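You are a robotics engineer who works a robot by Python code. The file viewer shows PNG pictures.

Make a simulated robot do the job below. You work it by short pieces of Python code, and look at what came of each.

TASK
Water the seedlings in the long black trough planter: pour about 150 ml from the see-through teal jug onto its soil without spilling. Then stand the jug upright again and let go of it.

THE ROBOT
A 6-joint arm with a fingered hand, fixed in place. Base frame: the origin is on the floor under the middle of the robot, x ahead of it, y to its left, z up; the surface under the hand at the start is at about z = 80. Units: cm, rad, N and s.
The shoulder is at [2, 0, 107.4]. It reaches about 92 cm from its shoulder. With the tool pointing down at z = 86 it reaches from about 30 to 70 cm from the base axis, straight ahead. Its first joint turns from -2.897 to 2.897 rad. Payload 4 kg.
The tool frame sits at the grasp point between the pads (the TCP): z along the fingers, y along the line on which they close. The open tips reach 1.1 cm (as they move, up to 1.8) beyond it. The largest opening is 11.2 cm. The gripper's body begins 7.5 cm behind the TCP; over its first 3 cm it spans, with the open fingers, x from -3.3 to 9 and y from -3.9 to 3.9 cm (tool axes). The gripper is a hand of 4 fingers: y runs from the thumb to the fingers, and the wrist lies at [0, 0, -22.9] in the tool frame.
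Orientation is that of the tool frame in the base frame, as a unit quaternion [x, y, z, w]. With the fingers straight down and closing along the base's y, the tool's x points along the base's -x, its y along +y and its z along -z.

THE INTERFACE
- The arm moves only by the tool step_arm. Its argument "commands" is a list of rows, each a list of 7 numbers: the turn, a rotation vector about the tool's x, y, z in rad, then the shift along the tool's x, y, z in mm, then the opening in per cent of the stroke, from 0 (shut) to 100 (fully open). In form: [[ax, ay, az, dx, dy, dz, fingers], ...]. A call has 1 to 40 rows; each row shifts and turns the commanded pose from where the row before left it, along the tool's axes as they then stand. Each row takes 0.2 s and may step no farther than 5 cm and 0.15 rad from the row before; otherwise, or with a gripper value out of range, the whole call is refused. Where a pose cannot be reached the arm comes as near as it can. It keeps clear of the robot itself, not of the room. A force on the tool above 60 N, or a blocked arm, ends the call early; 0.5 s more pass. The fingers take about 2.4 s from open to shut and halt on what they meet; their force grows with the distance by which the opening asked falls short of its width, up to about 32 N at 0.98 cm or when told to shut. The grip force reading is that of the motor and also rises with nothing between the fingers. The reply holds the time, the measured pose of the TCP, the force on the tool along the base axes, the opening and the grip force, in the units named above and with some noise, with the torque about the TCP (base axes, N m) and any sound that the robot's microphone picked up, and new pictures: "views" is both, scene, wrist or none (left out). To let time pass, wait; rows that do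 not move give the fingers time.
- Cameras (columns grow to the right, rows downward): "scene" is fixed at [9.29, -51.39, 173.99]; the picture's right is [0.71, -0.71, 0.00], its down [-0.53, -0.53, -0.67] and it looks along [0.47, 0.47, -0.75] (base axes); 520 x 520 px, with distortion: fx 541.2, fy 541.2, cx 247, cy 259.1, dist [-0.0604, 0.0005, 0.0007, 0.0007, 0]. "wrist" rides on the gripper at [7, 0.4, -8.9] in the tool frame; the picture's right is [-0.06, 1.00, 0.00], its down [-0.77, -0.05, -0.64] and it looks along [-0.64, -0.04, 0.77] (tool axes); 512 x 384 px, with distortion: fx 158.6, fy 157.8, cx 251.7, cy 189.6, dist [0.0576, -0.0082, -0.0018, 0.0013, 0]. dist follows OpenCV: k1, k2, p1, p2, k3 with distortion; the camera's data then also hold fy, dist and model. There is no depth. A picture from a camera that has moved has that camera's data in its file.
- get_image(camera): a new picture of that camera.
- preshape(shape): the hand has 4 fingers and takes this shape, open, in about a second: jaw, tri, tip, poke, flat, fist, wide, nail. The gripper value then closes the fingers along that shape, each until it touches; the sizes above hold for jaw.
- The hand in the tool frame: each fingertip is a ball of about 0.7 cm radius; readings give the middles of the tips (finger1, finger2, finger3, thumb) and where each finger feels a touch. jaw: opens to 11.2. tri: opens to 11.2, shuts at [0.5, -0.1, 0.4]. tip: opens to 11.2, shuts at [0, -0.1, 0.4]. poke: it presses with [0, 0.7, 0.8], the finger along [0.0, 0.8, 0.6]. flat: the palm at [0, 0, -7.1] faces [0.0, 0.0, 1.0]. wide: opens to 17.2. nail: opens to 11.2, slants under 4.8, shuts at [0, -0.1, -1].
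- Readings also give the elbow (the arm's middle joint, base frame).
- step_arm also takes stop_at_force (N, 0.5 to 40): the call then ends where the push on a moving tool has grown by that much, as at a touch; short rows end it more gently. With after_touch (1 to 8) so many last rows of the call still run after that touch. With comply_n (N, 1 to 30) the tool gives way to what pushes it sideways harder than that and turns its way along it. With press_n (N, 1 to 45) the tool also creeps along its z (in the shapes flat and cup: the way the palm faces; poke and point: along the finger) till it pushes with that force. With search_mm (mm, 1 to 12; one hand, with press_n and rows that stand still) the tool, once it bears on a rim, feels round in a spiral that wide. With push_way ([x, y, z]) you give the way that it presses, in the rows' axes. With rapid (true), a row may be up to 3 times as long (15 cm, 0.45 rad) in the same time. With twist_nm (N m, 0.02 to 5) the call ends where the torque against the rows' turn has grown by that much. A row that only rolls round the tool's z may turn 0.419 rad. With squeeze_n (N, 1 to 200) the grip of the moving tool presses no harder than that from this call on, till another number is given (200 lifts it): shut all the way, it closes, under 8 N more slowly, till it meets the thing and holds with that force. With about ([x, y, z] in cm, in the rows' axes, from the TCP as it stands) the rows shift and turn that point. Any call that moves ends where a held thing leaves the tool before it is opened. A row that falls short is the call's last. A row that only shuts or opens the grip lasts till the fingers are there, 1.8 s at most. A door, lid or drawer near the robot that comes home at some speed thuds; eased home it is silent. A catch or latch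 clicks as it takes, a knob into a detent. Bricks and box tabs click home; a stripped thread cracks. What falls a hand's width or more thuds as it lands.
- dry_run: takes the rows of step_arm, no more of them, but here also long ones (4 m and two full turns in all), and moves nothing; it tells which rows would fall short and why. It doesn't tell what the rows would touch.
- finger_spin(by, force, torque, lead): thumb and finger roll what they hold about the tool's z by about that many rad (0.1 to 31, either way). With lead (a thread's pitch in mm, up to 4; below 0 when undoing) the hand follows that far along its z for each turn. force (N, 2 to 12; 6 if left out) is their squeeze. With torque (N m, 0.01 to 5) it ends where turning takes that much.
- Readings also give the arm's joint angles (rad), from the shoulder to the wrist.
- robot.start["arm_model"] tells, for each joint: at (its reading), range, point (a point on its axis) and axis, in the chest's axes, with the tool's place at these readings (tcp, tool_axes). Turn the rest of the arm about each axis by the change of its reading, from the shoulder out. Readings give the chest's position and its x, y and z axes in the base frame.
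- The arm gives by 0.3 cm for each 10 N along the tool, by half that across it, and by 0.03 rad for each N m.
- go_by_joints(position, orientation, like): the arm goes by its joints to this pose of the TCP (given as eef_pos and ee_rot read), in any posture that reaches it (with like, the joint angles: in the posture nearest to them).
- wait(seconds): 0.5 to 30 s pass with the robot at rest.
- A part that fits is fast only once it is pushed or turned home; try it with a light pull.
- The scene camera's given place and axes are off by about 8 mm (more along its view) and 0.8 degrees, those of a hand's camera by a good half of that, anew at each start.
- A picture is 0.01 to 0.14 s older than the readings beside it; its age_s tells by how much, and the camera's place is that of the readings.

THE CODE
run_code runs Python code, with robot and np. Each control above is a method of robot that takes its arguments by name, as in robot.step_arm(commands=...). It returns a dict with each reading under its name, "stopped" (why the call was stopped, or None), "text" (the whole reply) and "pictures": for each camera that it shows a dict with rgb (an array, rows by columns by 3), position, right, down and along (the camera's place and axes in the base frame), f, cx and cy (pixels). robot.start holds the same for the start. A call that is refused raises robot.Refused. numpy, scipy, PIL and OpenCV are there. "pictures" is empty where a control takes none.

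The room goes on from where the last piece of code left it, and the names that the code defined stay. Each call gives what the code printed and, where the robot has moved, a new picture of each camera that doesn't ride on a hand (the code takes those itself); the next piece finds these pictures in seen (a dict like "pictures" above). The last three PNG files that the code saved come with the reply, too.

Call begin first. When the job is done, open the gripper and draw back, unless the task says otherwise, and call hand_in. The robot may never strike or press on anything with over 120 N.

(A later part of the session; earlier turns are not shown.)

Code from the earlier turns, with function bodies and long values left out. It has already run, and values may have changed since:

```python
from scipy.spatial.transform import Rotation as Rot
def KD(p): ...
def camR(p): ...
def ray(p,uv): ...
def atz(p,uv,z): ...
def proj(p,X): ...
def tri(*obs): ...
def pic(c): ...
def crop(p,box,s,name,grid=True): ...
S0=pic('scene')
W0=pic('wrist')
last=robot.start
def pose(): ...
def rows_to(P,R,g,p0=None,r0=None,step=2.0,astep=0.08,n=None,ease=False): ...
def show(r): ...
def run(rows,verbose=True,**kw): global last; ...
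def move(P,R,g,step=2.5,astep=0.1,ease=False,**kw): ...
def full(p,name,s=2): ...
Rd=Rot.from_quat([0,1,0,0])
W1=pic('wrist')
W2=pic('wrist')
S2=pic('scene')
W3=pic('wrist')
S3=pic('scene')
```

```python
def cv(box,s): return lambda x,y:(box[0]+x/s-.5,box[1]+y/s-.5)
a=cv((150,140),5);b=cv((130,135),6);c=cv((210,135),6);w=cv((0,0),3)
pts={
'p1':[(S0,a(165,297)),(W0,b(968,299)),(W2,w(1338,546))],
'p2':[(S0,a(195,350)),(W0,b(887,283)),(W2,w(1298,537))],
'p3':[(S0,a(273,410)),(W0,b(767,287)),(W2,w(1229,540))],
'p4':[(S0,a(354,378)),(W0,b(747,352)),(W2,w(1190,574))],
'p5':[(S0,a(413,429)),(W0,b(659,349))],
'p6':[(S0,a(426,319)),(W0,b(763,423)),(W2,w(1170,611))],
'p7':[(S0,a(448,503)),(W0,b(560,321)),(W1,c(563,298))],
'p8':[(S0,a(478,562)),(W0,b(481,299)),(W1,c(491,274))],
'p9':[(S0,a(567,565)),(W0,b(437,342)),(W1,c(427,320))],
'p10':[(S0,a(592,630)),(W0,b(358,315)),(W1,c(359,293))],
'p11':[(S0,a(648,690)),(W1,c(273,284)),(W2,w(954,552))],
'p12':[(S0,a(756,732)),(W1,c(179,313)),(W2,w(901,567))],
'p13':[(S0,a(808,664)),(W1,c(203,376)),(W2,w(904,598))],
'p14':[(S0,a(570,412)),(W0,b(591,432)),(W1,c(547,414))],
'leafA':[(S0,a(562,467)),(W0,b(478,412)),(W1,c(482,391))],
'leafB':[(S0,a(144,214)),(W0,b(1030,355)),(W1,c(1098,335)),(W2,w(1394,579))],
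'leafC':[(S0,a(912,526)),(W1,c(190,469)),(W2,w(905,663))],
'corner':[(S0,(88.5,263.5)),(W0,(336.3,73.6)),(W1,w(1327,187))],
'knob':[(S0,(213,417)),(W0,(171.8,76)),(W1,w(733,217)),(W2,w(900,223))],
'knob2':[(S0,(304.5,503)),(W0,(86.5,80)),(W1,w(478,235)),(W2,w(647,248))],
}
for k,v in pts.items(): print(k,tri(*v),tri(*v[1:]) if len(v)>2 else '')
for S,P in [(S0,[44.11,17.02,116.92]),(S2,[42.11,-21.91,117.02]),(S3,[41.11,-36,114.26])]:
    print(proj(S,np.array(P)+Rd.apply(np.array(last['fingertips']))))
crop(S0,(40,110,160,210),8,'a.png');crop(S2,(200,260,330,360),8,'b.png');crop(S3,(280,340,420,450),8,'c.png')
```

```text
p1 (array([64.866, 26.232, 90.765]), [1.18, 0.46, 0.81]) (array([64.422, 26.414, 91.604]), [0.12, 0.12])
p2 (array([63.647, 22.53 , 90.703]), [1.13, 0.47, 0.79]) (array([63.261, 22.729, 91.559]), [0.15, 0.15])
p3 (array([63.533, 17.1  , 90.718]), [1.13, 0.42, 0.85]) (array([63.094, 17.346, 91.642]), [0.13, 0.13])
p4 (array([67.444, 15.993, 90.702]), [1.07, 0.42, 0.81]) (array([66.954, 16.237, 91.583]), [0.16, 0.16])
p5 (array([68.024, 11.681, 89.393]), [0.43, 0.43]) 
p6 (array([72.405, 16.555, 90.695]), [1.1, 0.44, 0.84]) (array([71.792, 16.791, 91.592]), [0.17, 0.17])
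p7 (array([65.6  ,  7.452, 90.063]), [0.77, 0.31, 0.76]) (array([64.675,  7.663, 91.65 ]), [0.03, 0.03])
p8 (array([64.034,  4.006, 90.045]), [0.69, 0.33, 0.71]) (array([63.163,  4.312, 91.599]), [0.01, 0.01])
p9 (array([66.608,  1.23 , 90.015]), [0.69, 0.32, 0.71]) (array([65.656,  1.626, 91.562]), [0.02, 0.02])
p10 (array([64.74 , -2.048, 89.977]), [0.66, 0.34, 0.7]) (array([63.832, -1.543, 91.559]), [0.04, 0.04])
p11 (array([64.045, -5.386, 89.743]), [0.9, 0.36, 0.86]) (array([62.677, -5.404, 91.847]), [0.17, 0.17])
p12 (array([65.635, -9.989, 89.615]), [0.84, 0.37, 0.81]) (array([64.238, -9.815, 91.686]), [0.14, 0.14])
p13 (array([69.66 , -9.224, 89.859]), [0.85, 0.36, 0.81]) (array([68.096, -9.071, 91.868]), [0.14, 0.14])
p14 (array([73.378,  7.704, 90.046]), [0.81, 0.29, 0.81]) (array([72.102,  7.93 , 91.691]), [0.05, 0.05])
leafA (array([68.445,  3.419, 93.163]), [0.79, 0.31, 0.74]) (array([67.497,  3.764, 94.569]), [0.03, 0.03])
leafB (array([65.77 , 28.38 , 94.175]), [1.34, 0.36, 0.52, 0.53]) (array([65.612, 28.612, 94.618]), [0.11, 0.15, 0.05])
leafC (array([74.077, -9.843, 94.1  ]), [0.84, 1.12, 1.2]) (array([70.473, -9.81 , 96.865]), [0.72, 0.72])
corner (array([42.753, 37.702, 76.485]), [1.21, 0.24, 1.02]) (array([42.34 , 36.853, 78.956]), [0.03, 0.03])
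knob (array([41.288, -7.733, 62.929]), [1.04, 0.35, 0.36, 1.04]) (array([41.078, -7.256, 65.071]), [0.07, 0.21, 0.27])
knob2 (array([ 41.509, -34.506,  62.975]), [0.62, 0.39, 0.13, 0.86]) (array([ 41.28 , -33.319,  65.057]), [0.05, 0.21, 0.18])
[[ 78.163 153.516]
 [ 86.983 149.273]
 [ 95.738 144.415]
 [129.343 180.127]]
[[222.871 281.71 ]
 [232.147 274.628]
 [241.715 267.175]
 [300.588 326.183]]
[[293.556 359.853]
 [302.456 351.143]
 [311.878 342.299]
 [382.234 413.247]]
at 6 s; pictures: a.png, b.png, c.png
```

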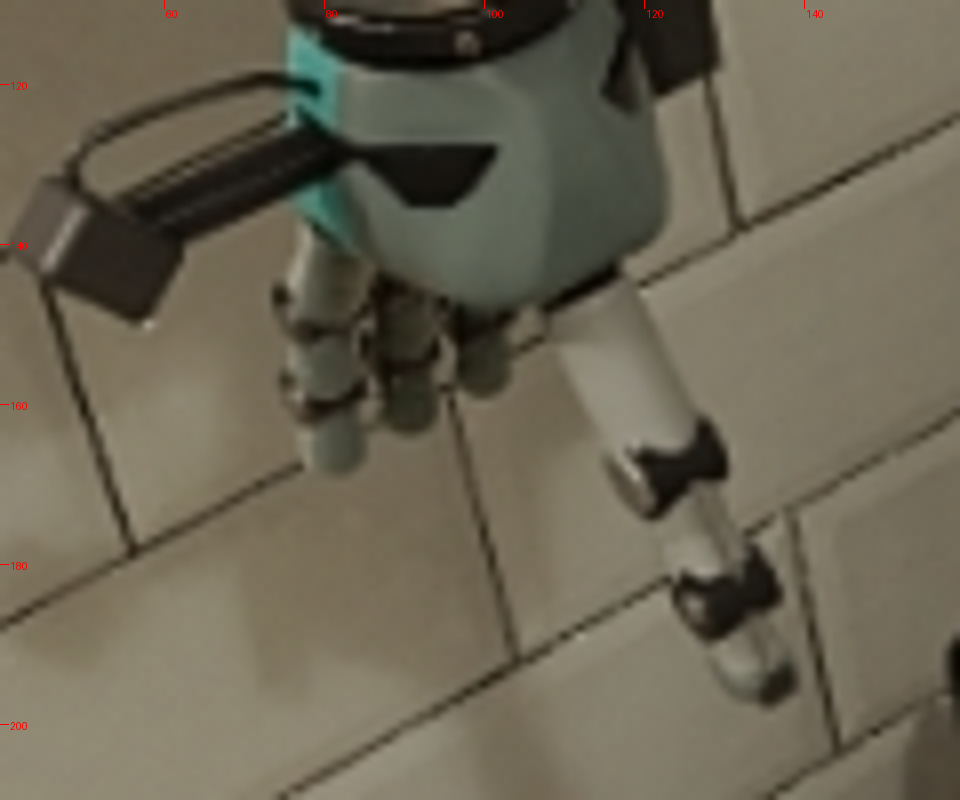

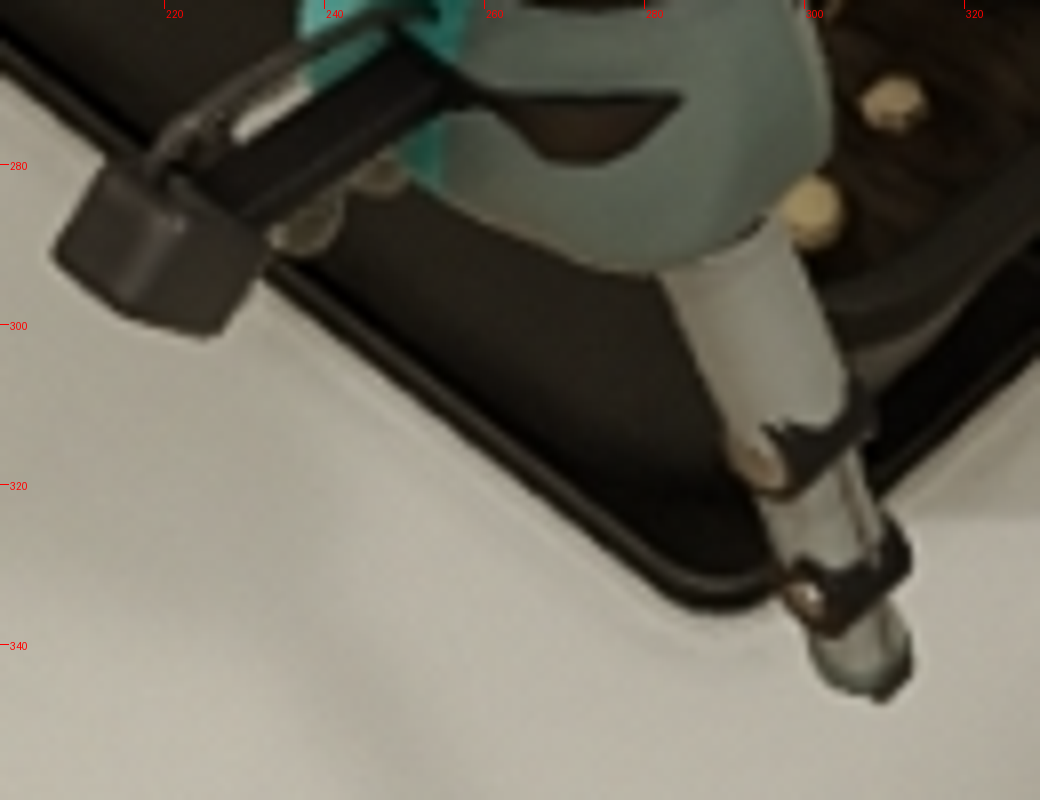

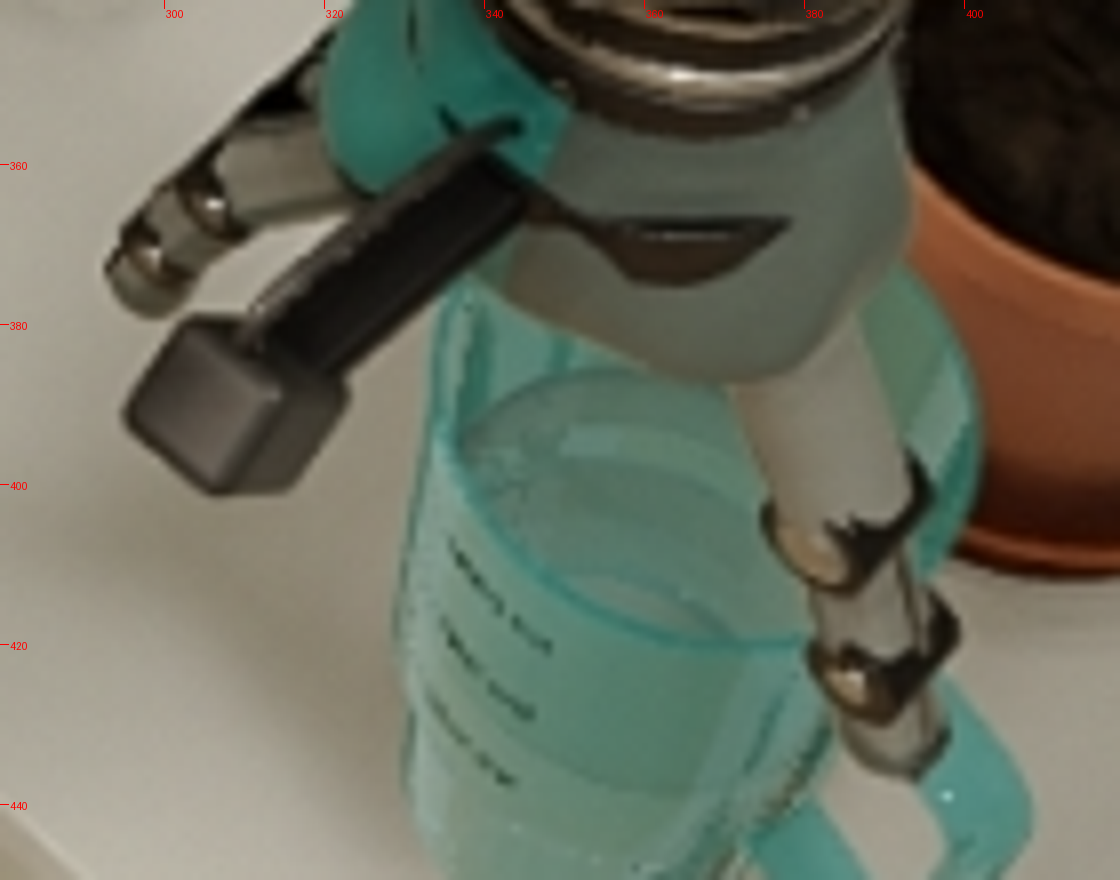

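```python
from scipy.optimize import least_squares
def adj(p,x):
    q=dict(p); Rm=camR(p); q['position']=np.array(p['position'])+Rm@x[:3]
    Rn=Rm@Rot.from_rotvec(x[3:6]).as_matrix(); q['right'],q['down'],q['along']=Rn.T; return q
ft=np.array(last['fingertips'])
known=[]
for P,obs in [([44.11,17.02,116.92],{0:(80.8,164),1:(90.3,159.5),2:(99.5,155),3:(133,192)}),([42.11,-21.91,117.02],{1:(237,287),2:(246.5,279.5),3:(306.5,340.5)}),([41.11,-36,114.26],{0:(298,373.5),3:(390,429.5)})]:
    for i,uv in obs.items(): known.append((np.array(P)+Rd.apply(ft[i]),uv))
names=[k for k in pts if k!='leafC']
def isS(p): return p['f']>300
def res(x):
    r=list(x[:3]/0.7)+list(x[3:6]/0.012)+list(x[6:9]/0.35)+list(x[9:12]/0.007)
    for i,k in enumerate(names):
        for p,uv in pts[k]:
            q=adj(p,x[:6] if isS(p) else x[6:12]); r+=list((proj(q,x[12+3*i:15+3*i])[0]-uv)/(0.7 if isS(p) else 0.5))
    q=adj(S0,x[:6])
    for X,uv in known: r+=list((proj(q,X)[0]-uv)/1.2)
    return np.array(r)
x0=np.concatenate([np.zeros(12)]+[tri(*pts[k])[0] for k in names])
sol=least_squares(res,x0,loss='soft_l1'); xs=sol.x[:6];xw=sol.x[6:12]
print(xs,xw,np.std(sol.fun))
for i,k in enumerate(names): print(k,sol.x[12+3*i:15+3*i])
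def C(p): return adj(p,xs if isS(p) else xw)
d3=cv((170,90),6);d2=cv((130,100),8);ds=cv((310,340),8);d1=cv((50,100),8)
rim=[(C(W3),[d3(*q) for q in [(420,510),(430,460),(470,405),(520,375),(590,362),(650,372),(700,400),(735,455),(762,520),(745,555),(700,590),(640,620),(570,630),(500,615),(450,575)]]),
(C(W2),[d2(*q) for q in [(330,480),(345,415),(400,365),(480,345),(560,355),(640,390),(700,440),(745,505),(787,575),(760,620),(700,670),(605,697),(520,685),(440,645),(370,575)]]),
(C(S0),[ds(*q) for q in [(310,152),(260,175),(225,270),(200,370),(200,440),(240,520),(320,595),(420,638),(520,648),(620,625),(690,560),(735,470),(740,400),(700,305),(620,230),(520,180),(420,160)]]),
(C(W1),[d1(*q) for q in [(222,400),(240,350),(310,318),(400,310),(500,335),(600,385),(700,470),(765,560),(730,620),(680,665),(600,680),(500,660),(400,620),(300,545),(245,470)]])]
import matplotlib; matplotlib.use('Agg'); import matplotlib.pyplot as plt
fig,ax=plt.subplots(2,3,figsize=(15,10))
for A,z in zip(ax.flat,[94,95,96,97,98,99]):
    for p,uv in rim:
        X=np.array([atz(p,u,z) for u in uv]); A.plot(X[:,0],X[:,1],'.-')
    A.set_title(z);A.axis('equal');A.grid()
plt.savefig('a.png',dpi=80)
```

```text
[-0.074 -1.273  0.688  0.006 -0.008  0.005] [ 0.168  0.016 -0.043 -0.01  -0.002  0.004] 0.5194181913246629
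p1 [64.962 26.512 91.937]
p2 [63.737 22.822 91.881]
p3 [63.549 17.425 91.955]
p4 [67.413 16.307 91.947]
p5 [66.995 12.124 91.982]
p6 [72.303 16.84  91.985]
p7 [64.924  7.744 92.079]
p8 [63.394  4.418 92.053]
p9 [65.889  1.722 92.009]
p10 [64.067 -1.439 91.952]
p11 [63.132 -5.313 92.143]
p12 [64.616 -9.738 92.032]
p13 [68.555 -9.006 92.216]
p14 [72.505  7.967 92.057]
leafA [67.728  3.834 94.986]
leafB [66.088 28.682 94.999]
corner [42.992 37.119 78.955]
knob [41.657 -7.06  65.022]
knob2 [ 41.785 -33.1    65.173]
Traceback (most recent call last):
  File "code7", line 30, in <module>
    import matplotlib; matplotlib.use('Agg'); import matplotlib.pyplot as plt
    ^^^^^^^^^^^^^^^^^
ModuleNotFoundError: No module named 'matplotlib'
at 6 s; pictures: none, as the robot has not moved
```

```python
def rimpts(x,t):
    cx,cy,z,R,az,e,wd=x[:7]
    dt=(t-az+np.pi)%(2*np.pi)-np.pi
    bump=np.exp(-(dt/wd)**2)
    r=R+e*bump
    return np.c_[cx+r*np.cos(t),cy+r*np.sin(t),z+x[7]*bump]
T=np.linspace(0,2*np.pi,1440)
def rres(x):
    r=[]
    for p,uv in rim:
        U=proj(p,rimpts(x,T))
        for u in uv: r.append(np.min(np.linalg.norm(U-u,axis=1)))
    return np.array(r+[x[7]*0.5])
s=least_squares(rres,[52,-35,96,5,1.35,1.2,0.4,0],diff_step=1e-3,loss='soft_l1'); J=s.x;print(J,np.degrees(J[4]),np.sqrt(np.mean(s.fun**2)))
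s0=C(S0);w0=C(W0);w1=C(W1);w2=C(W2);w3=C(W3)
# silhouettes: base, water
def circfit(obs,x0):
    def f(x):
        r=[]
        for p,uv in obs:
            U=proj(p,np.c_[x[0]+x[3]*np.cos(T),x[1]+x[3]*np.sin(T),x[2]+0*T])
            for u in uv: r.append(np.min(np.linalg.norm(U-u,axis=1)))
        return np.array(r)
    s=least_squares(f,x0,diff_step=1e-3); return s.x,np.sqrt(np.mean(s.fun**2))
print('water',circfit([(s0,[ds(*q) for q in [(225,440),(280,390),(370,368),(470,382),(560,435),(620,520),(637,580)]]),(w3,[d3(*q) for q in [(455,440),(490,482),(560,503),(620,495),(670,455),(685,420)]]),(w2,[d2(*q) for q in [(440,370),(460,440),(540,505),(645,541),(700,535)]]),(w1,[d1(*q) for q in [(475,335),(520,405),(600,470),(685,510)]])],[52,-35,90,4.5]))
print('base',circfit([(s0,[ds(*q) for q in [(170,800),(205,880),(280,932),(370,950),(440,930)]]),(w3,[d3(*q) for q in [(500,228),(555,207),(600,220)]]),(w2,[d2(*q) for q in [(610,172),(650,162),(710,180),(755,225)]]),(w1,[d1(*q) for q in [(720,145),(770,137),(850,160),(915,215),(945,280)]])],[52,-35,80,3.5]))
print('handle top outer',tri((s0,ds(750,830)),(w3,d3(315,440)),(w2,d2(205,435))))
print('handle bot outer',tri((s0,ds(640,960)),(w3,d3(355,330)),(w2,d2(335,310))))
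print('handle top root',tri((s0,ds(630,655)),(w3,d3(432,462)),(w2,d2(345,472)),(w1,d1(290,435))))
print('handle bot root',tri((s0,ds(545,825)),(w3,d3(442,350))))
print('marks',tri((s0,ds(260,600)),(w3,d3(590,335)),(w2,d2(535,318))),tri((s0,ds(250,672)),(w3,d3(580,295)),(w2,d2(565,266))),tri((s0,ds(232,742)),(w3,d3(578,260)),(w2,d2(595,228))))
for z in (93,94,95,96):
    print(z,'front',atz(s0,a(350,535),z),atz(w0,b(660,250),z),'back',atz(s0,a(640,345),z),atz(w0,b(660,507),z),'right end',atz(s0,a(900,745),z),atz(w1,c(72,330),z))
```

```text
[ 52.634 -33.75   97.19    5.357   1.334   0.805   0.288   0.257] 76.44299203884454 0.8398499182676016
water (array([ 52.644, -33.763,  89.662,   4.846]), np.float64(0.6396268624103221))
base (array([ 52.487, -33.811,  79.754,   3.994]), np.float64(0.5899229172971064))
handle top outer (array([ 50.249, -42.648,  94.999]), [0.15, 0.16, 0.2])
handle bot outer (array([ 49.952, -41.944,  87.572]), [0.29, 0.14, 0.18])
handle top root (array([ 51.086, -38.909,  95.757]), [0.3, 0.36, 0.22, 0.03])
handle bot root (array([ 51.907, -38.674,  85.816]), [0.15, 0.15])
marks (array([ 47.392, -33.144,  94.953]), [0.19, 0.19, 0.01]) (array([ 47.488, -33.231,  91.592]), [0.28, 0.17, 0.12]) (array([ 47.589, -33.17 ,  88.249]), [0.23, 0.18, 0.05])
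93 front [60.121  8.697 93.   ] [60.505 12.997 93.   ] back [77.027  8.019 93.   ] [77.494 10.996 93.   ] right end [ 67.401 -14.595  93.   ] [ 64.612 -14.577  93.   ]
94 front [59.507  7.971 94.   ] [59.797 13.137 94.   ] back [76.206  7.301 94.   ] [76.271 11.197 94.   ] right end [ 66.698 -15.034  94.   ] [ 63.775 -14.273  94.   ]
95 front [58.894  7.245 95.   ] [59.09  13.277 95.   ] back [75.385  6.584 95.   ] [75.047 11.398 95.   ] right end [ 65.995 -15.474  95.   ] [ 62.938 -13.97   95.   ]
96 front [58.28   6.519 96.   ] [58.382 13.418 96.   ] back [74.563  5.866 96.   ] [73.824 11.599 96.   ] right end [ 65.292 -15.913  96.   ] [ 62.1   -13.667  96.   ]
at 6 s; pictures: none, as the robot has not moved
```

```python
am=robot.start['arm_model']; q0=np.array(am['at']); AX=np.array(am['axis'],float); PT=np.array(am['point'],float); CH=np.array([0,0,107.42])
lim=np.array(am['range']); idx=[0,1,3,4,5,6]
Rt0=np.array(am['tool_axes']).T
def fk(q,allp=False):
    R=np.eye(3);t=np.zeros(3);ps=[]
    for i in idx:
        ps.append(R@PT[i]+t+CH)
        Ri=Rot.from_rotvec(AX[i]/np.linalg.norm(AX[i])*(q[i]-q0[i])).as_matrix()
        t=t+R@(PT[i]-Ri@PT[i]);R=R@Ri
    p=R@np.array(am['tcp'])+t+CH
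    return (p,Rot.from_matrix(R@Rt0),ps) if allp else (p,Rot.from_matrix(R@Rt0))
print(fk(last['joint angles'])[0],last['eef_pos'])
def ik(P,R,seed):
    def f(x):
        q=np.zeros(7);q[idx]=x;p,r=fk(q);return np.r_[p-P,30*(r*R.inv()).as_rotvec()]
    s=least_squares(f,np.clip(np.array(seed)[idx],lim[idx,0]+1e-3,lim[idx,1]-1e-3),bounds=(lim[idx,0],lim[idx,1]),max_nfev=60)
    q=np.zeros(7);q[idx]=s.x;return q,np.linalg.norm(s.fun)
def Rtool(az,pitch,camup=True):
    az,pitch=np.radians([az,pitch])
    z=np.array([np.cos(az)*np.cos(pitch),np.sin(az)*np.cos(pitch),-np.sin(pitch)])
    y=np.array([np.sin(az),-np.cos(az),0])*(1 if camup else -1)
    return Rot.from_matrix(np.c_[np.cross(y,z),y,z])
# finger geometry from wrist picture
Rw=Rd;Pw=np.array([42.11,-21.91,117.02])
for n,uv,xx in [('f DIP',(358,148),2.7),('f PIP',(365,177),2.8),('t DIP',(158,185),0.9),('t PIP',(157,213),1.0)]:
    o,d=ray(w2,uv);o=Rw.inv().apply(o-Pw);d=Rw.inv().apply(d);print(n,o+d*(xx-o[0])/d[0])
for i in range(3):
    r=robot.wait(seconds=5);print(r['ft_force'],r['moment'])
print(r['text'])
r=robot.preshape(shape='wide');print(r['width'],r['fingertips'])
Ww=pic('wrist');full(Ww,'a.png',2)
for g in (85,75,65,58,50):
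    r=robot.step_arm(commands=[[0,0,0,0,0,0,g]]*3);print(g,r['width'],r['fingertips'])
    if g==58: full(pic('wrist'),'b.png',2)
last=r
```

```text
[ 41.012 -36.041 114.223] [41.11, -36.0, 114.26]
f DIP [ 2.7    6.121 -0.761]
f PIP [ 2.8    5.056 -3.47 ]
t DIP [ 0.9   -5.94  -0.688]
t PIP [ 1.    -4.78  -3.272]
[-0.8, -0.5, -0.5] [0.02, 0.0, 0.02]
[1.2, -0.2, 0.0] [-0.02, 0.01, -0.01]
[0.2, -0.1, 0.2] [0.01, 0.01, 0.03]
clock: 20.8
eef_pos: [41.11, -35.95, 114.27]
ee_rot: [0.0, 1.0, 0.0, 0.0]
ft_force: [0.2, -0.1, 0.2]
mean force: [0.13, 0.03, 0.03]
moment: [0.01, 0.01, 0.03]
width: 11.19
gripper_force: 0.1
shape: jaw
fingertips: [[1.85, 6.12, 0.42], [-0.01, 6.22, 0.56], [-1.87, 6.21, 0.49], [0.0, -6.37, 0.2]]
joint angles: [0.745, 0.527, 0.0, 1.232, 0.0, 1.382, -2.316]
elbow: [18.53, -15.44, 138.77]
chest position: [0.09, -0.04, 107.47]
chest axes: [[1.0, 0.0, 0.0], [0.0, 1.0, 0.0], [0.0, 0.0, 1.0]]
17.0 [[1.84, 9.3, -1.7], [-0.01, 9.36, -1.62], [-1.88, 9.34, -1.72], [0.02, -9.23, -1.91]]
85 14.64 [[1.96, 7.9, -0.68], [0.07, 8.02, -0.49], [-1.95, 8.06, -0.66], [-0.05, -8.11, -0.83]]
75 12.93 [[1.93, 7.17, -0.04], [-0.03, 7.09, -0.08], [-1.92, 7.19, -0.09], [0.0, -7.34, -0.23]]
65 11.19 [[1.84, 6.36, 0.35], [0.03, 6.21, 0.47], [-1.88, 6.19, 0.47], [-0.03, -6.37, 0.29]]
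58 9.76 [[1.86, 5.65, 0.53], [0.01, 5.57, 0.52], [-1.91, 5.65, 0.59], [0.01, -5.59, 0.37]]
50 8.48 [[1.92, 4.84, 0.45], [0.03, 4.89, 0.44], [-1.85, 4.87, 0.51], [-0.02, -5.07, 0.35]]
at 29 s; pictures: scene, a.png, b.png
```

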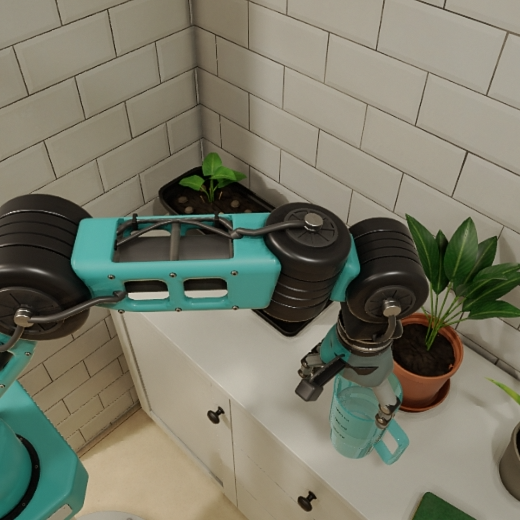

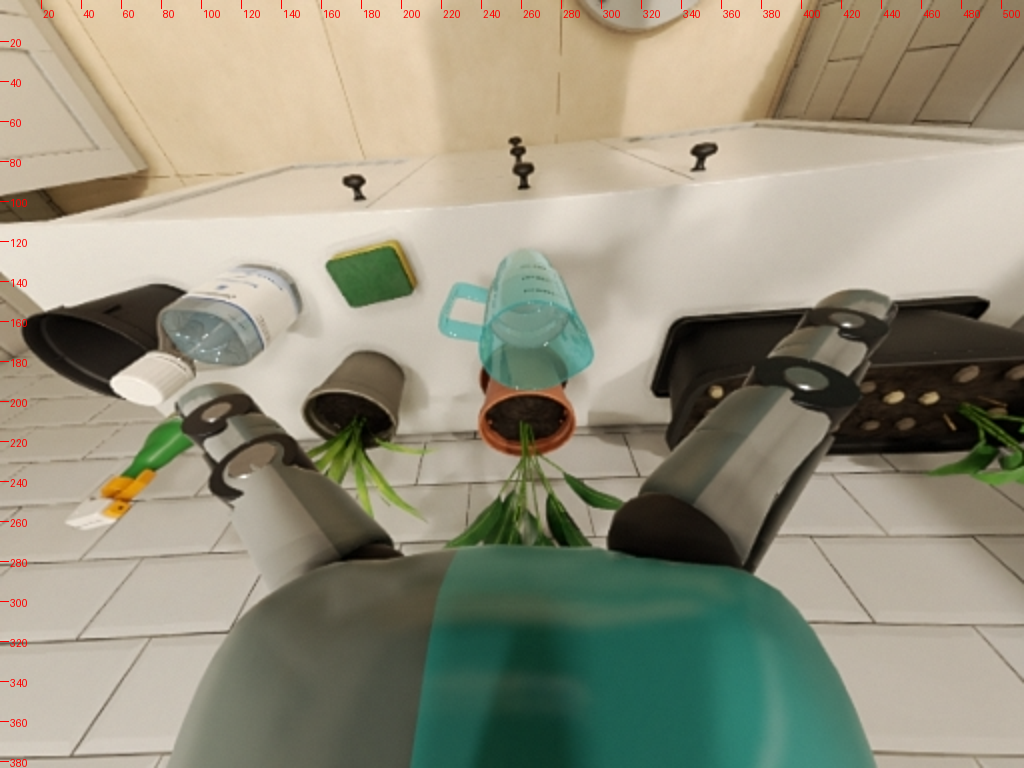

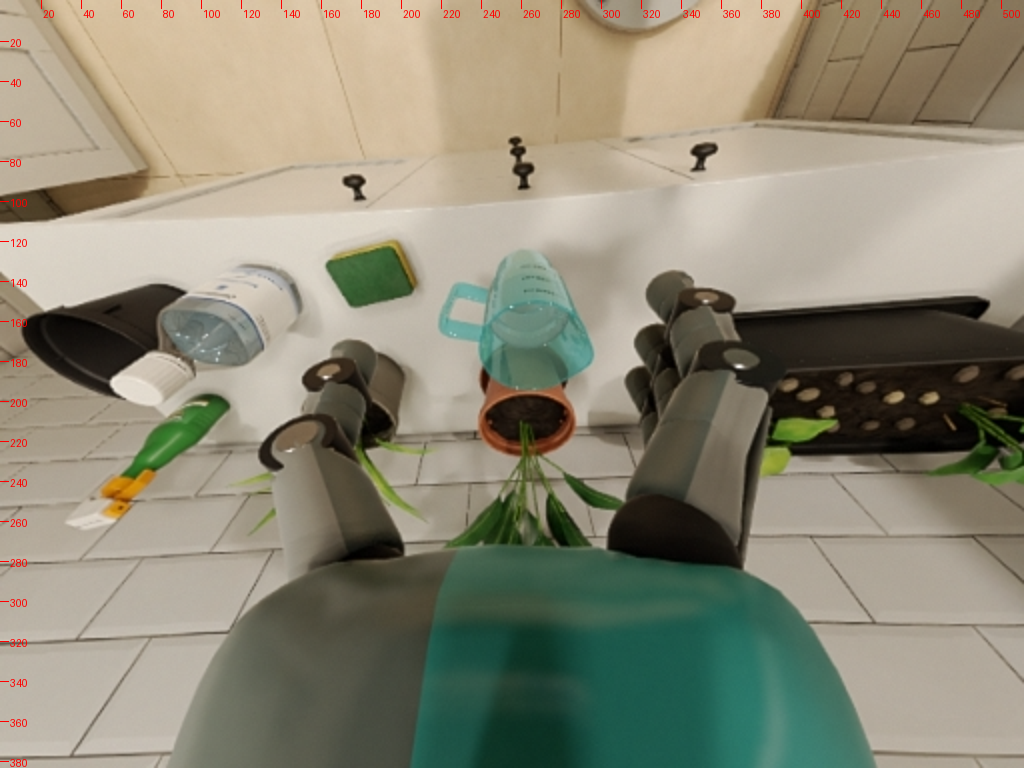

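```python
JC=np.array([52.6,-33.78,79.6]); SP=75.
LIP=np.array([6.2,0,17.8])   # jug frame: x to spout, z up
def Rz(d): return Rot.from_euler('z',d,degrees=True)
def jugR(s,th): return Rz(s)*Rot.from_euler('y',th,degrees=True)
def tool_for(lip,s,th,G):
    Rj=jugR(s,th); o=np.array(lip)-Rj.apply(LIP); return o+Rj.apply(G[0]),Rj*G[1]
for camup in (True,False):
  for az,pitch in [(-45,0),(-45,15),(-45,30),(-15,0),(-15,15),(-15,30),(-45,45)]:
    Rg=Rtool(az,pitch,camup);Pg=JC+[0,0,9]
    qg,e=ik(Pg,Rg,[0.6,0.6,0,1.9,0,-0.8,1.57 if camup else -1.57])
    G=(np.array([0,0,9.]),Rz(-SP)*Rg)
    print('camup',camup,az,pitch,'grasp',qg[idx].round(2),round(e,2))
    for s in (30,45,60,75,90):
        q=qg.copy();q[0]=-0.1;out=''
        for th,lz in ((0,115),(30,110),(48,104),(60,103)):
            P,R=tool_for([66,8,lz],s,th,G);q,e=ik(P,R,q)
            out+=f' | {q[[0,4,5,6]].round(2)} e{e:.1f}'
        print('   ',s,out,'wrist',fk(q,True)[2][4].round(0))
```

```text
.0 wrist [ 44.   2. 107.]
camup True -15 30 grasp [ 0.85  0.94  2.02 -0.66 -0.67  0.8 ] 0.0
    30  | [-0.56  1.25  0.42  2.34] e0.0 | [-0.57  1.47  0.53  1.79] e1.3 | [-0.56  1.47  0.52  1.63] e4.2 | [-0.56  1.47  0.49  1.48] e7.0 wrist [ 50.  21. 111.]
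    45  | [-0.5   1.    0.16  2.37] e0.0 | [-0.53  1.24  0.31  1.88] e0.0 | [-0.55  1.4   0.34  1.6 ] e0.0 | [-0.55  1.47  0.32  1.4 ] e1.5 wrist [ 51.  21. 110.]
    60  | [-0.4   0.77 -0.1   2.25] e0.0 | [-0.45  1.03  0.03  1.86] e0.0 | [-0.49  1.2   0.05  1.68] e0.0 | [-0.51  1.32  0.07  1.48] e0.0 wrist [ 48.  17. 110.]
    75  | [-0.24  0.45 -0.31  1.99] e0.0 | [-0.33  0.79 -0.25  1.7 ] e0.0 | [-0.39  1.02 -0.27  1.6 ] e0.0 | [-0.42  1.15 -0.25  1.47] e0.0 wrist [ 47.  12. 110.]
    90  | [-0.05  0.05 -0.38  1.61] e0.0 | [-0.16  0.45 -0.45  1.39] e0.0 | [-0.25  0.74 -0.55  1.36] e0.0 | [-0.3   0.91 -0.56  1.3 ] e0.0 wrist [ 46.   7. 110.]
camup True -45 45 grasp [ 0.48  0.81  1.96  0.23 -0.38  1.88] 0.0
    30  | [-0.47  1.47  0.86  2.24] e4.3 | [-0.48  1.47  0.77  2.11] e11.2 | [-0.49  1.47  0.72  2.04] e15.1 | [-0.51  1.47  0.65  1.95] e18.6 wrist [ 50.  18. 108.]
    45  | [-0.47  1.47  0.8   2.  ] e0.2 | [-0.48  1.47  0.62  1.93] e6.5 | [-0.49  1.47  0.52  1.89] e10.4 | [-0.49  1.47  0.44  1.8 ] e13.9 wrist [ 51.  17. 109.]
    60  | [-0.43  1.05  0.62  2.22] e0.0 | [-0.48  1.47  0.5   1.75] e1.3 | [-0.48  1.47  0.35  1.76] e5.2 | [-0.47  1.47  0.25  1.68] e8.7 wrist [ 52.  17. 108.]
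    75  | [-0.36  0.79  0.43  2.18] e0.0 | [-0.45  1.24  0.31  1.82] e0.0 | [-0.47  1.45  0.19  1.69] e0.0 | [-0.46  1.47  0.07  1.63] e3.4 wrist [ 53.  17. 107.]
    90  | [-0.28  0.55  0.27  2.04] e0.0 | [-0.39  1.01  0.07  1.81] e0.0 | [-0.43  1.26 -0.08  1.78] e0.0 | [-0.44  1.41 -0.15  1.7 ] e0.0 wrist [ 52.  15. 105.]
camup False -45 0 grasp [ 0.63  1.25  2.02 -0.88 -1.77 -2.44] 0.0
    30  | [ 0.15 -1.47 -2.01 -3.  ] e33.5 | [ 0.2  -0.95 -2.01 -3.  ] e32.7 | [ 0.21 -0.62 -2.01 -3.  ] e32.4 | [ 0.22 -0.38 -2.01 -3.  ] e32.0 wrist [36. -5. 98.]
    45  | [ 0.11 -1.47 -2.01 -3.  ] e26.0 | [ 0.16 -0.92 -2.01 -3.  ] e24.9 | [ 0.17 -0.6  -2.01 -3.  ] e24.5 | [ 0.18 -0.37 -2.01 -3.  ] e24.1 wrist [39. -4. 97.]
    60  | [ 0.06 -1.45 -2.01 -3.  ] e18.8 | [ 0.12 -0.91 -2.01 -3.  ] e17.4 | [ 0.13 -0.59 -2.01 -3.  ] e16.8 | [ 0.14 -0.37 -2.01 -3.  ] e16.4 wrist [41. -2. 95.]
    75  | [ 0.02 -1.44 -2.01 -3.  ] e12.0 | [ 0.07 -0.91 -2.01 -3.  ] e10.2 | [ 0.09 -0.59 -2.01 -3.  ] e9.3 | [ 0.09 -0.38 -2.01 -3.  ] e8.9 wrist [43. -1. 94.]
    90  | [-0.03 -1.44 -2.01 -3.  ] e6.6 | [ 0.04 -0.92 -1.97 -3.  ] e4.6 | [ 0.05 -0.6  -1.97 -3.  ] e2.9 | [ 0.05 -0.4  -1.95 -3.  ] e2.3 wrist [45.  1. 93.]
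camup False -45 15 grasp [ 0.3   1.14  2.07  1.16 -1.05 -0.33] 0.0
    30  | [-0.54  1.47  0.49 -0.67] e10.4 | [-0.54  1.47  0.4  -0.92] e14.8 | [-0.56  1.47  0.35 -1.09] e17.1 | [-0.55  1.47  0.27 -1.3 ] e19.0 wrist [ 46.  18. 106.]
    45  | [-0.55  1.47  0.36 -0.78] e4.6 | [-0.52  1.47  0.21 -1.01] e9.5 | [-0.51  1.47  0.13 -1.18] e12.5 | [-0.5   1.47  0.04 -1.4 ] e14.5 wrist [ 49.  17. 106.]
    60  | [-0.55  1.41  0.21 -0.78] e0.0 | [-0.51  1.47  0.02 -1.02] e4.4 | [-0.48  1.47 -0.09 -1.2 ] e8.3 | [-0.46  1.47 -0.17 -1.41] e10.5 wrist [ 50.  15. 105.]
    75  | [-0.51  1.2  -0.06 -0.68] e0.0 | [-0.48  1.47 -0.23 -0.9 ] e0.4 | [-0.43  1.47 -0.34 -1.13] e5.1 | [-0.41  1.47 -0.43 -1.33] e7.4 wrist [ 50.  12. 103.]
    90  | [-0.42  0.99 -0.36 -0.73] e0.0 | [-0.4   1.37 -0.56 -0.84] e0.0 | [-0.36  1.47 -0.66 -1.02] e3.1 | [-0.33  1.47 -0.75 -1.22] e5.3 wrist [ 49.   8. 102.]
camup False -45 30 grasp [ 0.41  0.91  2.07  0.47 -0.79 -1.03] 0.0
    30  | [-0.52  1.47  0.66 -0.77] e6.9 | [-0.52  1.47  0.58 -0.97] e12.7 | [-0.53  1.47  0.53 -1.08] e15.8 | [-0.54  1.47  0.46 -1.22] e18.6 wrist [ 48.  18. 107.]
    45  | [-0.52  1.47  0.57 -0.96] e1.7 | [-0.51  1.47  0.41 -1.1 ] e7.3 | [-0.51  1.47  0.32 -1.2 ] e10.9 | [-0.5   1.47  0.25 -1.35] e13.8 wrist [ 49.  17. 107.]
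    60  | [-0.5   1.22  0.4  -0.86] e0.0 | [-0.51  1.47  0.26 -1.18] e1.7 | [-0.49  1.47  0.13 -1.26] e5.8 | [-0.47  1.47  0.04 -1.41] e8.9 wrist [ 51.  16. 106.]
    75  | [-0.45  0.97  0.16 -0.84] e0.0 | [-0.48  1.32  0.02 -1.11] e0.0 | [-0.47  1.47 -0.09 -1.21] e1.2 | [-0.45  1.47 -0.17 -1.38] e4.6 wrist [ 51.  15. 104.]
    90  | [-0.35  0.73 -0.08 -0.96] e0.0 | [-0.41  1.13 -0.27 -1.12] e0.0 | [-0.42  1.39 -0.39 -1.12] e0.0 | [-0.41  1.47 -0.45 -1.25] e1.6 wrist [ 49.  12. 102.]
camup False -15 0 grasp [ 0.96  1.3   1.83 -1.45 -0.84 -3.  ] 3.96
    30  | [ 0.04 -1.46 -2.01 -3.  ] e19.6 | [ 0.09 -1.08 -2.01 -3.  ] e20.6 | [ 0.12 -0.84 -2.01 -3.  ] e22.3 | [ 0.14 -0.66 -2.01 -3.  ] e24.2 wrist [ 30.   1. 100.]
    45  | [-0.   -1.45 -2.01 -3.  ] e12.2 | [ 0.06 -1.02 -2.01 -3.  ] e13.5 | [ 0.09 -0.76 -2.01 -3.  ] e15.3 | [ 0.11 -0.57 -2.01 -3.  ] e17.5 wrist [32.  1. 99.]
    60  | [-0.04 -1.44 -2.01 -3.  ] e5.6 | [ 0.03 -0.97 -1.99 -3.  ] e7.9 | [ 0.08 -0.67 -1.92 -3.  ] e9.6 | [ 0.12 -0.46 -1.8  -3.  ] e11.4 wrist [ 35.  -1. 100.]
    75  | [ 0.02 -1.44 -1.79 -3.  ] e2.9 | [ 0.12 -0.92 -1.65 -3.  ] e4.1 | [ 0.13 -0.61 -1.61 -3.  ] e4.4 | [ 0.13 -0.4  -1.54 -3.  ] e5.3 wrist [ 39.  -2. 102.]
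    90  | [-0.11  0.38 -1.26 -1.21] e0.0 | [ 0.12 -0.43 -1.28 -2.51] e0.0 | [ 0.16 -0.61 -1.31 -3.  ] e0.5 | [ 0.12 -0.4  -1.3  -3.  ] e0.6 wrist [ 43.  -2. 104.]
camup False -15 15 grasp [ 0.94  1.15  2.02 -1.21 -0.86 -2.88] 0.0
    30  | [ 0.04 -1.47 -2.01 -2.88] e20.6 | [ 0.1  -1.28 -2.01 -3.  ] e23.7 | [ 0.14 -1.03 -2.01 -3.  ] e26.6 | [ 0.17 -0.82 -2.01 -3.  ] e29.4 wrist [ 30.   1. 100.]
    45  | [-0.   -1.47 -2.01 -2.94] e14.3 | [ 0.07 -1.18 -2.01 -3.  ] e17.7 | [ 0.12 -0.91 -2.01 -3.  ] e20.5 | [ 0.15 -0.7  -2.01 -3.  ] e23.1 wrist [ 30.   1. 100.]
    60  | [-0.04 -1.47 -2.01 -2.99] e10.0 | [ 0.05 -1.09 -1.99 -3.  ] e13.3 | [ 0.11 -0.79 -1.96 -3.  ] e15.5 | [ 0.16 -0.56 -1.86 -3.  ] e17.7 wrist [ 33.  -1. 100.]
    75  | [-0.31  0.74 -0.68 -0.88] e0.0 | [-0.32  0.94 -0.65 -1.22] e0.0 | [-0.35  1.14 -0.66 -1.32] e0.0 | [-0.37  1.21 -0.63 -1.48] e0.0 wrist [ 43.   8. 107.]
    90  | [-0.06  0.08 -0.84 -1.49] e0.0 | [-0.09  0.35 -0.89 -1.78] e0.0 | [-0.15  0.65 -0.98 -1.79] e0.0 | [-0.19  0.81 -0.98 -1.86] e0.0 wrist [ 44.   2. 107.]
camup False -15 30 grasp [ 0.85  0.94  2.02 -0.66 -0.67 -2.34] 0.0
    30  | [-0.56  1.25  0.42 -0.8 ] e0.0 | [-0.57  1.47  0.53 -1.36] e1.3 | [-0.56  1.47  0.52 -1.51] e4.2 | [-0.56  1.47  0.49 -1.66] e7.0 wrist [ 50.  21. 111.]
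    45  | [-0.5   1.    0.16 -0.77] e0.0 | [-0.53  1.24  0.31 -1.27] e0.0 | [-0.55  1.4   0.34 -1.54] e0.0 | [-0.55  1.47  0.32 -1.74] e1.5 wrist [ 51.  21. 110.]
    60  | [-0.4   0.77 -0.1  -0.89] e0.0 | [-0.45  1.03  0.03 -1.28] e0.0 | [-0.49  1.2   0.05 -1.47] e0.0 | [-0.51  1.32  0.07 -1.66] e0.0 wrist [ 48.  17. 110.]
    75  | [-0.24  0.45 -0.31 -1.15] e0.0 | [-0.33  0.79 -0.25 -1.44] e0.0 | [-0.39  1.02 -0.27 -1.54] e0.0 | [-0.42  1.15 -0.25 -1.67] e0.0 wrist [ 47.  12. 110.]
    90  | [-0.05  0.05 -0.38 -1.53] e0.0 | [-0.16  0.45 -0.45 -1.75] e0.0 | [-0.25  0.74 -0.55 -1.78] e0.0 | [-0.3   0.91 -0.56 -1.84] e0.0 wrist [ 46.   7. 110.]
camup False -45 45 grasp [ 0.48  0.81  1.96  0.23 -0.38 -1.26] 0.0
    30  | [-0.47  1.47  0.86 -0.9 ] e4.3 | [-0.48  1.47  0.77 -1.03] e11.2 | [-0.49  1.47  0.72 -1.1 ] e15.1 | [-0.51  1.47  0.65 -1.2 ] e18.6 wrist [ 50.  18. 108.]
    45  | [-0.47  1.47  0.8  -1.15] e0.2 | [-0.48  1.47  0.62 -1.21] e6.5 | [-0.49  1.47  0.52 -1.25] e10.4 | [-0.49  1.47  0.44 -1.34] e13.9 wrist [ 51.  17. 109.]
    60  | [-0.43  1.05  0.62 -0.92] e0.0 | [-0.48  1.47  0.5  -1.39] e1.3 | [-0.48  1.47  0.35 -1.38] e5.2 | [-0.47  1.47  0.25 -1.46] e8.7 wrist [ 52.  17. 108.]
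    75  | [-0.36  0.79  0.43 -0.96] e0.0 | [-0.45  1.24  0.31 -1.32] e0.0 | [-0.47  1.45  0.19 -1.45] e0.0 | [-0.46  1.47  0.07 -1.51] e3.4 wrist [ 53.  17. 107.]
    90  | [-0.28  0.55  0.27 -1.1 ] e0.0 | [-0.39  1.01  0.07 -1.33] e0.0 | [-0.43  1.26 -0.08 -1.36] e0.0 | [-0.44  1.41 -0.15 -1.44] e0.0 wrist [ 52.  15. 105.]
at 29 s; pictures: none, as the robot has not moved
```

```python
print('leafD tip',tri((s0,a(805,555)),(w1,c(190,469)),(w2,w(905,663))))
print('leafE tip',tri((s0,a(825,410)),(w1,c(325,552))))
print('leafA base',tri((s0,a(720,505)),(w1,c(325,392)),(w0,b(325,412))))
print('leafA front',tri((s0,a(670,555)),(w1,c(365,383)),(w0,b(385,408))))
print('stem1',tri((s0,a(720,612)),(w1,c(302,362))),'stem2',tri((s0,a(305,308)),(w0,b(863,368))))
print('leaf2 tip',tri((s0,a(428,198)),(w0,b(722,550)),(w2,w(1195,682))))
print('big leaf',tri((s0,(387,257)),(w2,w(781,731))))
for az,pitch in [(-30,15),(-20,10),(-20,15),(-20,20),(-15,10),(-15,15),(-15,20),(-10,15),(-10,20),(-5,20)]:
    Rg=Rtool(az,pitch,True);Pg=JC+[0,0,10.5]
    qg,e=ik(Pg,Rg,[0.8,1.1,0,2,-1,-0.9,0.4])
    qp,e2=ik(Pg-Rg.apply([0,0,8]),Rg,qg)
    G=(np.array([0,0,10.5]),Rz(-SP)*Rg)
    out=''
    for s in (55,60,65,70,75):
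        P,R=tool_for([65,8,104],s,59,G);q,e3=ik(P,R,[-0.4,0.7,0,1.9,1.2,-0.3,1.5]); out+=f' | s{s}: q5 {q[4]:.2f} q6 {q[5]:.2f} e{e3:.1f}'
    print(az,pitch,qg[idx].round(2),round(e,1),'pre',qp[[3,4,5]].round(2),round(e2,1),out)
```

```text
leafD tip (array([67.643, -9.736, 99.74 ]), [0.66, 0.76, 1.34])
leafE tip (array([75.306, -3.576, 98.012]), [0.02, 0.02])
leafA base (array([68.458, -3.2  , 95.019]), [1.73, 0.76, 0.98])
leafA front (array([68.814, -1.338, 93.007]), [0.22, 0.11, 0.14])
stem1 (array([68.776, -4.184, 91.428]), [0.0, 0.0]) stem2 (array([69.529, 21.927, 91.292]), [0.02, 0.02])
leaf2 tip (array([ 72.091,  14.809, 100.046]), [0.96, 0.03, 0.97])
big leaf (array([ 73.092, -21.729, 103.199]), [0.08, 0.08])
-30 15 [ 0.77  1.03  2.13 -0.77 -1.23  0.77] 0.0 pre [ 2.4  -1.47 -1.22] 2.5  | s55: q5 1.47 q6 -0.09 e4.7 | s60: q5 1.47 q6 -0.17 e3.6 | s65: q5 1.47 q6 -0.27 e2.8 | s70: q5 1.47 q6 -0.37 e2.1 | s75: q5 1.47 q6 -0.49 e1.6
-20 10 [ 0.92  1.21  2.05 -1.43 -1.    0.05] 0.0 pre [ 2.3  -1.47 -0.85] 3.6  | s55: q5 1.47 q6 -0.20 e0.7 | s60: q5 1.47 q6 -0.31 e0.1 | s65: q5 1.45 q6 -0.43 e0.0 | s70: q5 1.43 q6 -0.56 e0.0 | s75: q5 1.41 q6 -0.69 e0.0
-20 15 [ 0.9   1.1   2.08 -1.15 -0.98  0.34] 0.0 pre [ 2.36 -1.47 -0.89] 1.3  | s55: q5 1.46 q6 -0.10 e0.0 | s60: q5 1.43 q6 -0.21 e0.0 | s65: q5 1.40 q6 -0.33 e0.0 | s70: q5 1.37 q6 -0.45 e0.0 | s75: q5 1.34 q6 -0.57 e0.0
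-20 20 [ 0.87  1.01  2.09 -0.88 -0.93  0.6 ] 0.0 pre [ 2.38 -1.31 -0.92] 0.0  | s55: q5 1.45 q6 -0.00 e0.0 | s60: q5 1.41 q6 -0.10 e0.0 | s65: q5 1.37 q6 -0.22 e0.0 | s70: q5 1.33 q6 -0.33 e0.0 | s75: q5 1.29 q6 -0.45 e0.0
-15 10 [ 0.96  1.2   2.02 -1.39 -0.87  0.09] 0.0 pre [ 2.27 -1.47 -0.71] 2.5  | s55: q5 1.40 q6 -0.22 e0.0 | s60: q5 1.37 q6 -0.34 e0.0 | s65: q5 1.34 q6 -0.47 e0.0 | s70: q5 1.31 q6 -0.60 e0.0 | s75: q5 1.26 q6 -0.73 e0.0
-15 15 [ 0.94  1.11  2.04 -1.18 -0.85  0.29] 0.0 pre [ 2.33 -1.47 -0.76] 0.3  | s55: q5 1.38 q6 -0.12 e0.0 | s60: q5 1.34 q6 -0.23 e0.0 | s65: q5 1.30 q6 -0.35 e0.0 | s70: q5 1.25 q6 -0.47 e0.0 | s75: q5 1.20 q6 -0.60 e0.0
-15 20 [ 0.91  1.03  2.05 -0.97 -0.81  0.5 ] 0.0 pre [ 2.33 -1.25 -0.77] 0.0  | s55: q5 1.37 q6 -0.01 e0.0 | s60: q5 1.32 q6 -0.12 e0.0 | s65: q5 1.27 q6 -0.23 e0.0 | s70: q5 1.22 q6 -0.35 e0.0 | s75: q5 1.17 q6 -0.47 e0.0
-10 15 [ 0.98  1.11  2.   -1.19 -0.72  0.28] 0.0 pre [ 2.27 -1.4  -0.62] 0.0  | s55: q5 1.28 q6 -0.13 e0.0 | s60: q5 1.24 q6 -0.25 e0.0 | s65: q5 1.19 q6 -0.36 e0.0 | s70: q5 1.13 q6 -0.49 e0.0 | s75: q5 1.05 q6 -0.60 e0.0
-10 20 [ 0.95  1.04  2.01 -1.02 -0.69  0.44] 0.0 pre [ 2.27 -1.21 -0.62] 0.0  | s55: q5 1.28 q6 -0.02 e0.0 | s60: q5 1.22 q6 -0.13 e0.0 | s65: q5 1.17 q6 -0.24 e0.0 | s70: q5 1.11 q6 -0.35 e0.0 | s75: q5 1.04 q6 -0.47 e0.0
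-5 20 [ 0.99  1.05  1.96 -1.06 -0.56  0.41] 0.0 pre [ 2.19 -1.19 -0.48] 0.0  | s55: q5 1.19 q6 -0.02 e0.0 | s60: q5 1.13 q6 -0.13 e0.0 | s65: q5 1.06 q6 -0.24 e0.0 | s70: q5 0.99 q6 -0.35 e0.0 | s75: q5 0.91 q6 -0.45 e0.0
at 29 s; pictures: none, as the robot has not moved
```

```python
from scipy.spatial.transform import Slerp
def simpath(wps,q=None,n=8,pr=True):
    q=np.array(last['joint angles']) if q is None else q
    p0,r0=fk(q)
    for P,R in wps:
        sl=Slerp([0,1],Rot.concatenate([r0,R]))
        for s in np.linspace(0,1,n+1)[1:]:
            q,e=ik(p0+(np.array(P)-p0)*s,sl(s),q)
            if pr: ps=fk(q,True)[2];print(q[idx].round(2),round(e,2),'elbow',ps[2].round(0),'w',ps[3].round(0),ps[4].round(0))
        p0,r0=np.array(P,float),R
        if pr: print('--')
    return q
AZ,PI=-15,18
Rg=Rtool(AZ,PI);hz=np.array([np.cos(np.radians(AZ)),np.sin(np.radians(AZ)),0])
Pg=JC+[0,0,10.7]
wps=[([44,-22,117],Rz(-95)*Rd),([46,-22,115],Rtool(-25,90)),([48,-24,112],Rtool(-25,50)),(Pg-hz*7.5+[0,0,16],Rtool(-18,35)),(Pg-hz*8+[0,0,2],Rtool(-15,22))]
simpath(wps,n=4)
```

```text
[ 0.68  0.47  1.3   0.    1.37 -1.84] 0.0 elbow [ 18. -13. 140.] w [ 36. -28. 139.] [ 42. -32. 138.]
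[ 0.62  0.43  1.35  0.    1.36 -1.36] 0.0 elbow [ 18. -11. 141.] w [ 36. -25. 140.] [ 43. -29. 139.]
[ 0.55  0.39  1.39  0.    1.36 -0.88] 0.0 elbow [ 18. -10. 142.] w [ 37. -21. 141.] [ 43. -25. 139.]
[ 0.48  0.36  1.42 -0.    1.36 -0.4 ] 0.0 elbow [ 17.  -8. 142.] w [ 37. -18. 141.] [ 44. -22. 140.]
--
[ 0.48  0.37  1.42 -0.    1.35  0.09] 0.0 elbow [ 18.  -8. 142.] w [ 38. -19. 141.] [ 45. -22. 139.]
[ 0.47  0.39  1.41 -0.    1.34  0.57] 0.0 elbow [ 18.  -8. 142.] w [ 38. -19. 141.] [ 45. -22. 139.]
[ 0.47  0.4   1.41 -0.    1.34  1.06] 0.0 elbow [ 19.  -8. 142.] w [ 39. -19. 140.] [ 46. -22. 138.]
[ 0.46  0.41  1.4  -0.    1.33  1.54] 0.0 elbow [ 19.  -9. 141.] w [ 39. -19. 140.] [ 46. -22. 138.]
--
[ 0.47  0.33  1.57 -0.01  1.07  1.55] 0.0 elbow [ 16.  -7. 143.] w [ 36. -18. 139.] [ 43. -21. 137.]
[ 0.48  0.26  1.73 -0.02  0.8   1.54] 0.0 elbow [ 14.  -6. 144.] w [ 34. -17. 138.] [ 40. -20. 135.]
[ 0.49  0.21  1.89 -0.03  0.52  1.54] 0.0 elbow [ 12.  -6. 145.] w [ 31. -16. 136.] [ 37. -19. 133.]
[ 0.51  0.19  2.03 -0.05  0.22  1.53] 0.0 elbow [ 12.  -5. 145.] w [ 29. -15. 134.] [ 35. -18. 130.]
--
[ 0.6   0.21  2.1  -0.14  0.08  1.44] 0.0 elbow [ 12.  -7. 145.] w [ 27. -17. 132.] [ 33. -20. 127.]
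[ 0.7   0.25  2.15 -0.24 -0.06  1.34] 0.0 elbow [ 12.  -8. 144.] w [ 26. -20. 130.] [ 31. -22. 125.]
[ 0.8   0.3   2.19 -0.35 -0.18  1.21] 0.0 elbow [ 13. -11. 143.] w [ 24. -23. 128.] [ 29. -24. 122.]
[ 0.9   0.37  2.21 -0.49 -0.28  1.07] 0.0 elbow [ 13. -14. 142.] w [ 22. -25. 125.] [ 28. -26. 119.]
--
[ 0.93  0.48  2.27 -0.59 -0.45  0.92] 0.0 elbow [ 15. -17. 140.] w [ 22. -27. 121.] [ 27. -26. 115.]
[ 0.98  0.62  2.32 -0.75 -0.6   0.71] 0.0 elbow [ 16. -21. 137.] w [ 21. -28. 116.] [ 26. -26. 110.]
[ 1.03  0.78  2.34 -0.95 -0.71  0.45] 0.0 elbow [ 17. -26. 132.] w [ 20. -29. 110.] [ 25. -26. 106.]
[ 1.08  0.97  2.34 -1.19 -0.76  0.14] 0.0 elbow [ 18. -30. 126.] w [ 18. -30. 104.] [ 24. -26. 101.]
--
at 29 s; pictures: none, as the robot has not moved
```

```python
for P,R in wps[:4]:
    move(P,R,70,step=2.0,astep=0.1)
W4=pic('wrist');full(W4,'a.png',2)
```

```text
{'stopped': None, 'clock': 33.1, 'eef_pos': [44.05, -22.01, 116.91], 'ee_rot': [0.739, 0.674, -0.002, 0.001], 'ft_force': [-0.3, -0.5, -0.3], 'moment': [-0.06, -0.01, -0.03], 'width': 12.03, 'gripper_force': 0.1, 'shape': 'wide', 'fingertips': [[1.83, 6.74, 0.19], [-0.04, 6.72, 0.26], [-1.87, 6.61, 0.15], [0.03, -6.84, -0.02]], 'joint angles': [0.476, 0.36, 0.0, 1.424, 0.03, 1.358, -0.412], 'elbow': [17.35, -7.87, 142.46], "joints allow a turn about the tool's z of": [3.316, -2.618]}
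{'stopped': None, 'clock': 37.7, 'eef_pos': [46.12, -22.11, 114.77], 'ee_rot': [0.977, -0.215, -0.001, 0.0], 'ft_force': [1.0, 0.2, 0.3], 'moment': [0.03, 0.03, 0.02], 'width': 12.03, 'gripper_force': 0.1, 'shape': 'wide', 'fingertips': [[1.83, 6.74, 0.19], [-0.04, 6.72, 0.26], [-1.87, 6.61, 0.15], [-0.08, -6.74, 0.11]], 'joint angles': [0.464, 0.415, 0.0, 1.403, 0.0, 1.326, 1.541], 'elbow': [18.97, -8.79, 141.47], "joints allow a turn about the tool's z of": [1.396, -4.538]}
{'stopped': None, 'clock': 39.8, 'eef_pos': [47.78, -23.97, 112.2], 'ee_rot': [0.917, -0.202, 0.336, 0.074], 'ft_force': [-0.1, 1.0, 0.2], 'moment': [0.0, 0.0, 0.0], 'width': 12.03, 'gripper_force': 0.0, 'shape': 'wide', 'fingertips': [[1.83, 6.74, 0.19], [-0.04, 6.72, 0.26], [-1.87, 6.61, 0.15], [-0.08, -6.74, 0.11]], 'joint angles': [0.511, 0.182, 0.0, 2.042, -0.051, 0.215, 1.522], 'elbow': [11.28, -5.21, 145.06], "joints allow a turn about the tool's z of": [1.396, -4.538]}
{'stopped': None, 'clock': 41.5, 'eef_pos': [45.16, -31.95, 106.27], 'ee_rot': [0.875, -0.141, 0.457, 0.073], 'ft_force': [0.1, 0.2, 0.6], 'moment': [-0.01, -0.02, -0.02], 'width': 12.03, 'gripper_force': 0.0, 'shape': 'wide', 'fingertips': [[1.83, 6.74, 0.19], [-0.04, 6.72, 0.26], [-1.87, 6.61, 0.15], [-0.08, -6.74, 0.11]], 'joint angles': [0.899, 0.374, 0.0, 2.215, -0.489, -0.286, 1.065], 'elbow': [13.18, -13.84, 142.21], "joints allow a turn about the tool's z of": [1.92, -4.014]}
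at 41 s; pictures: scene, a.png
```

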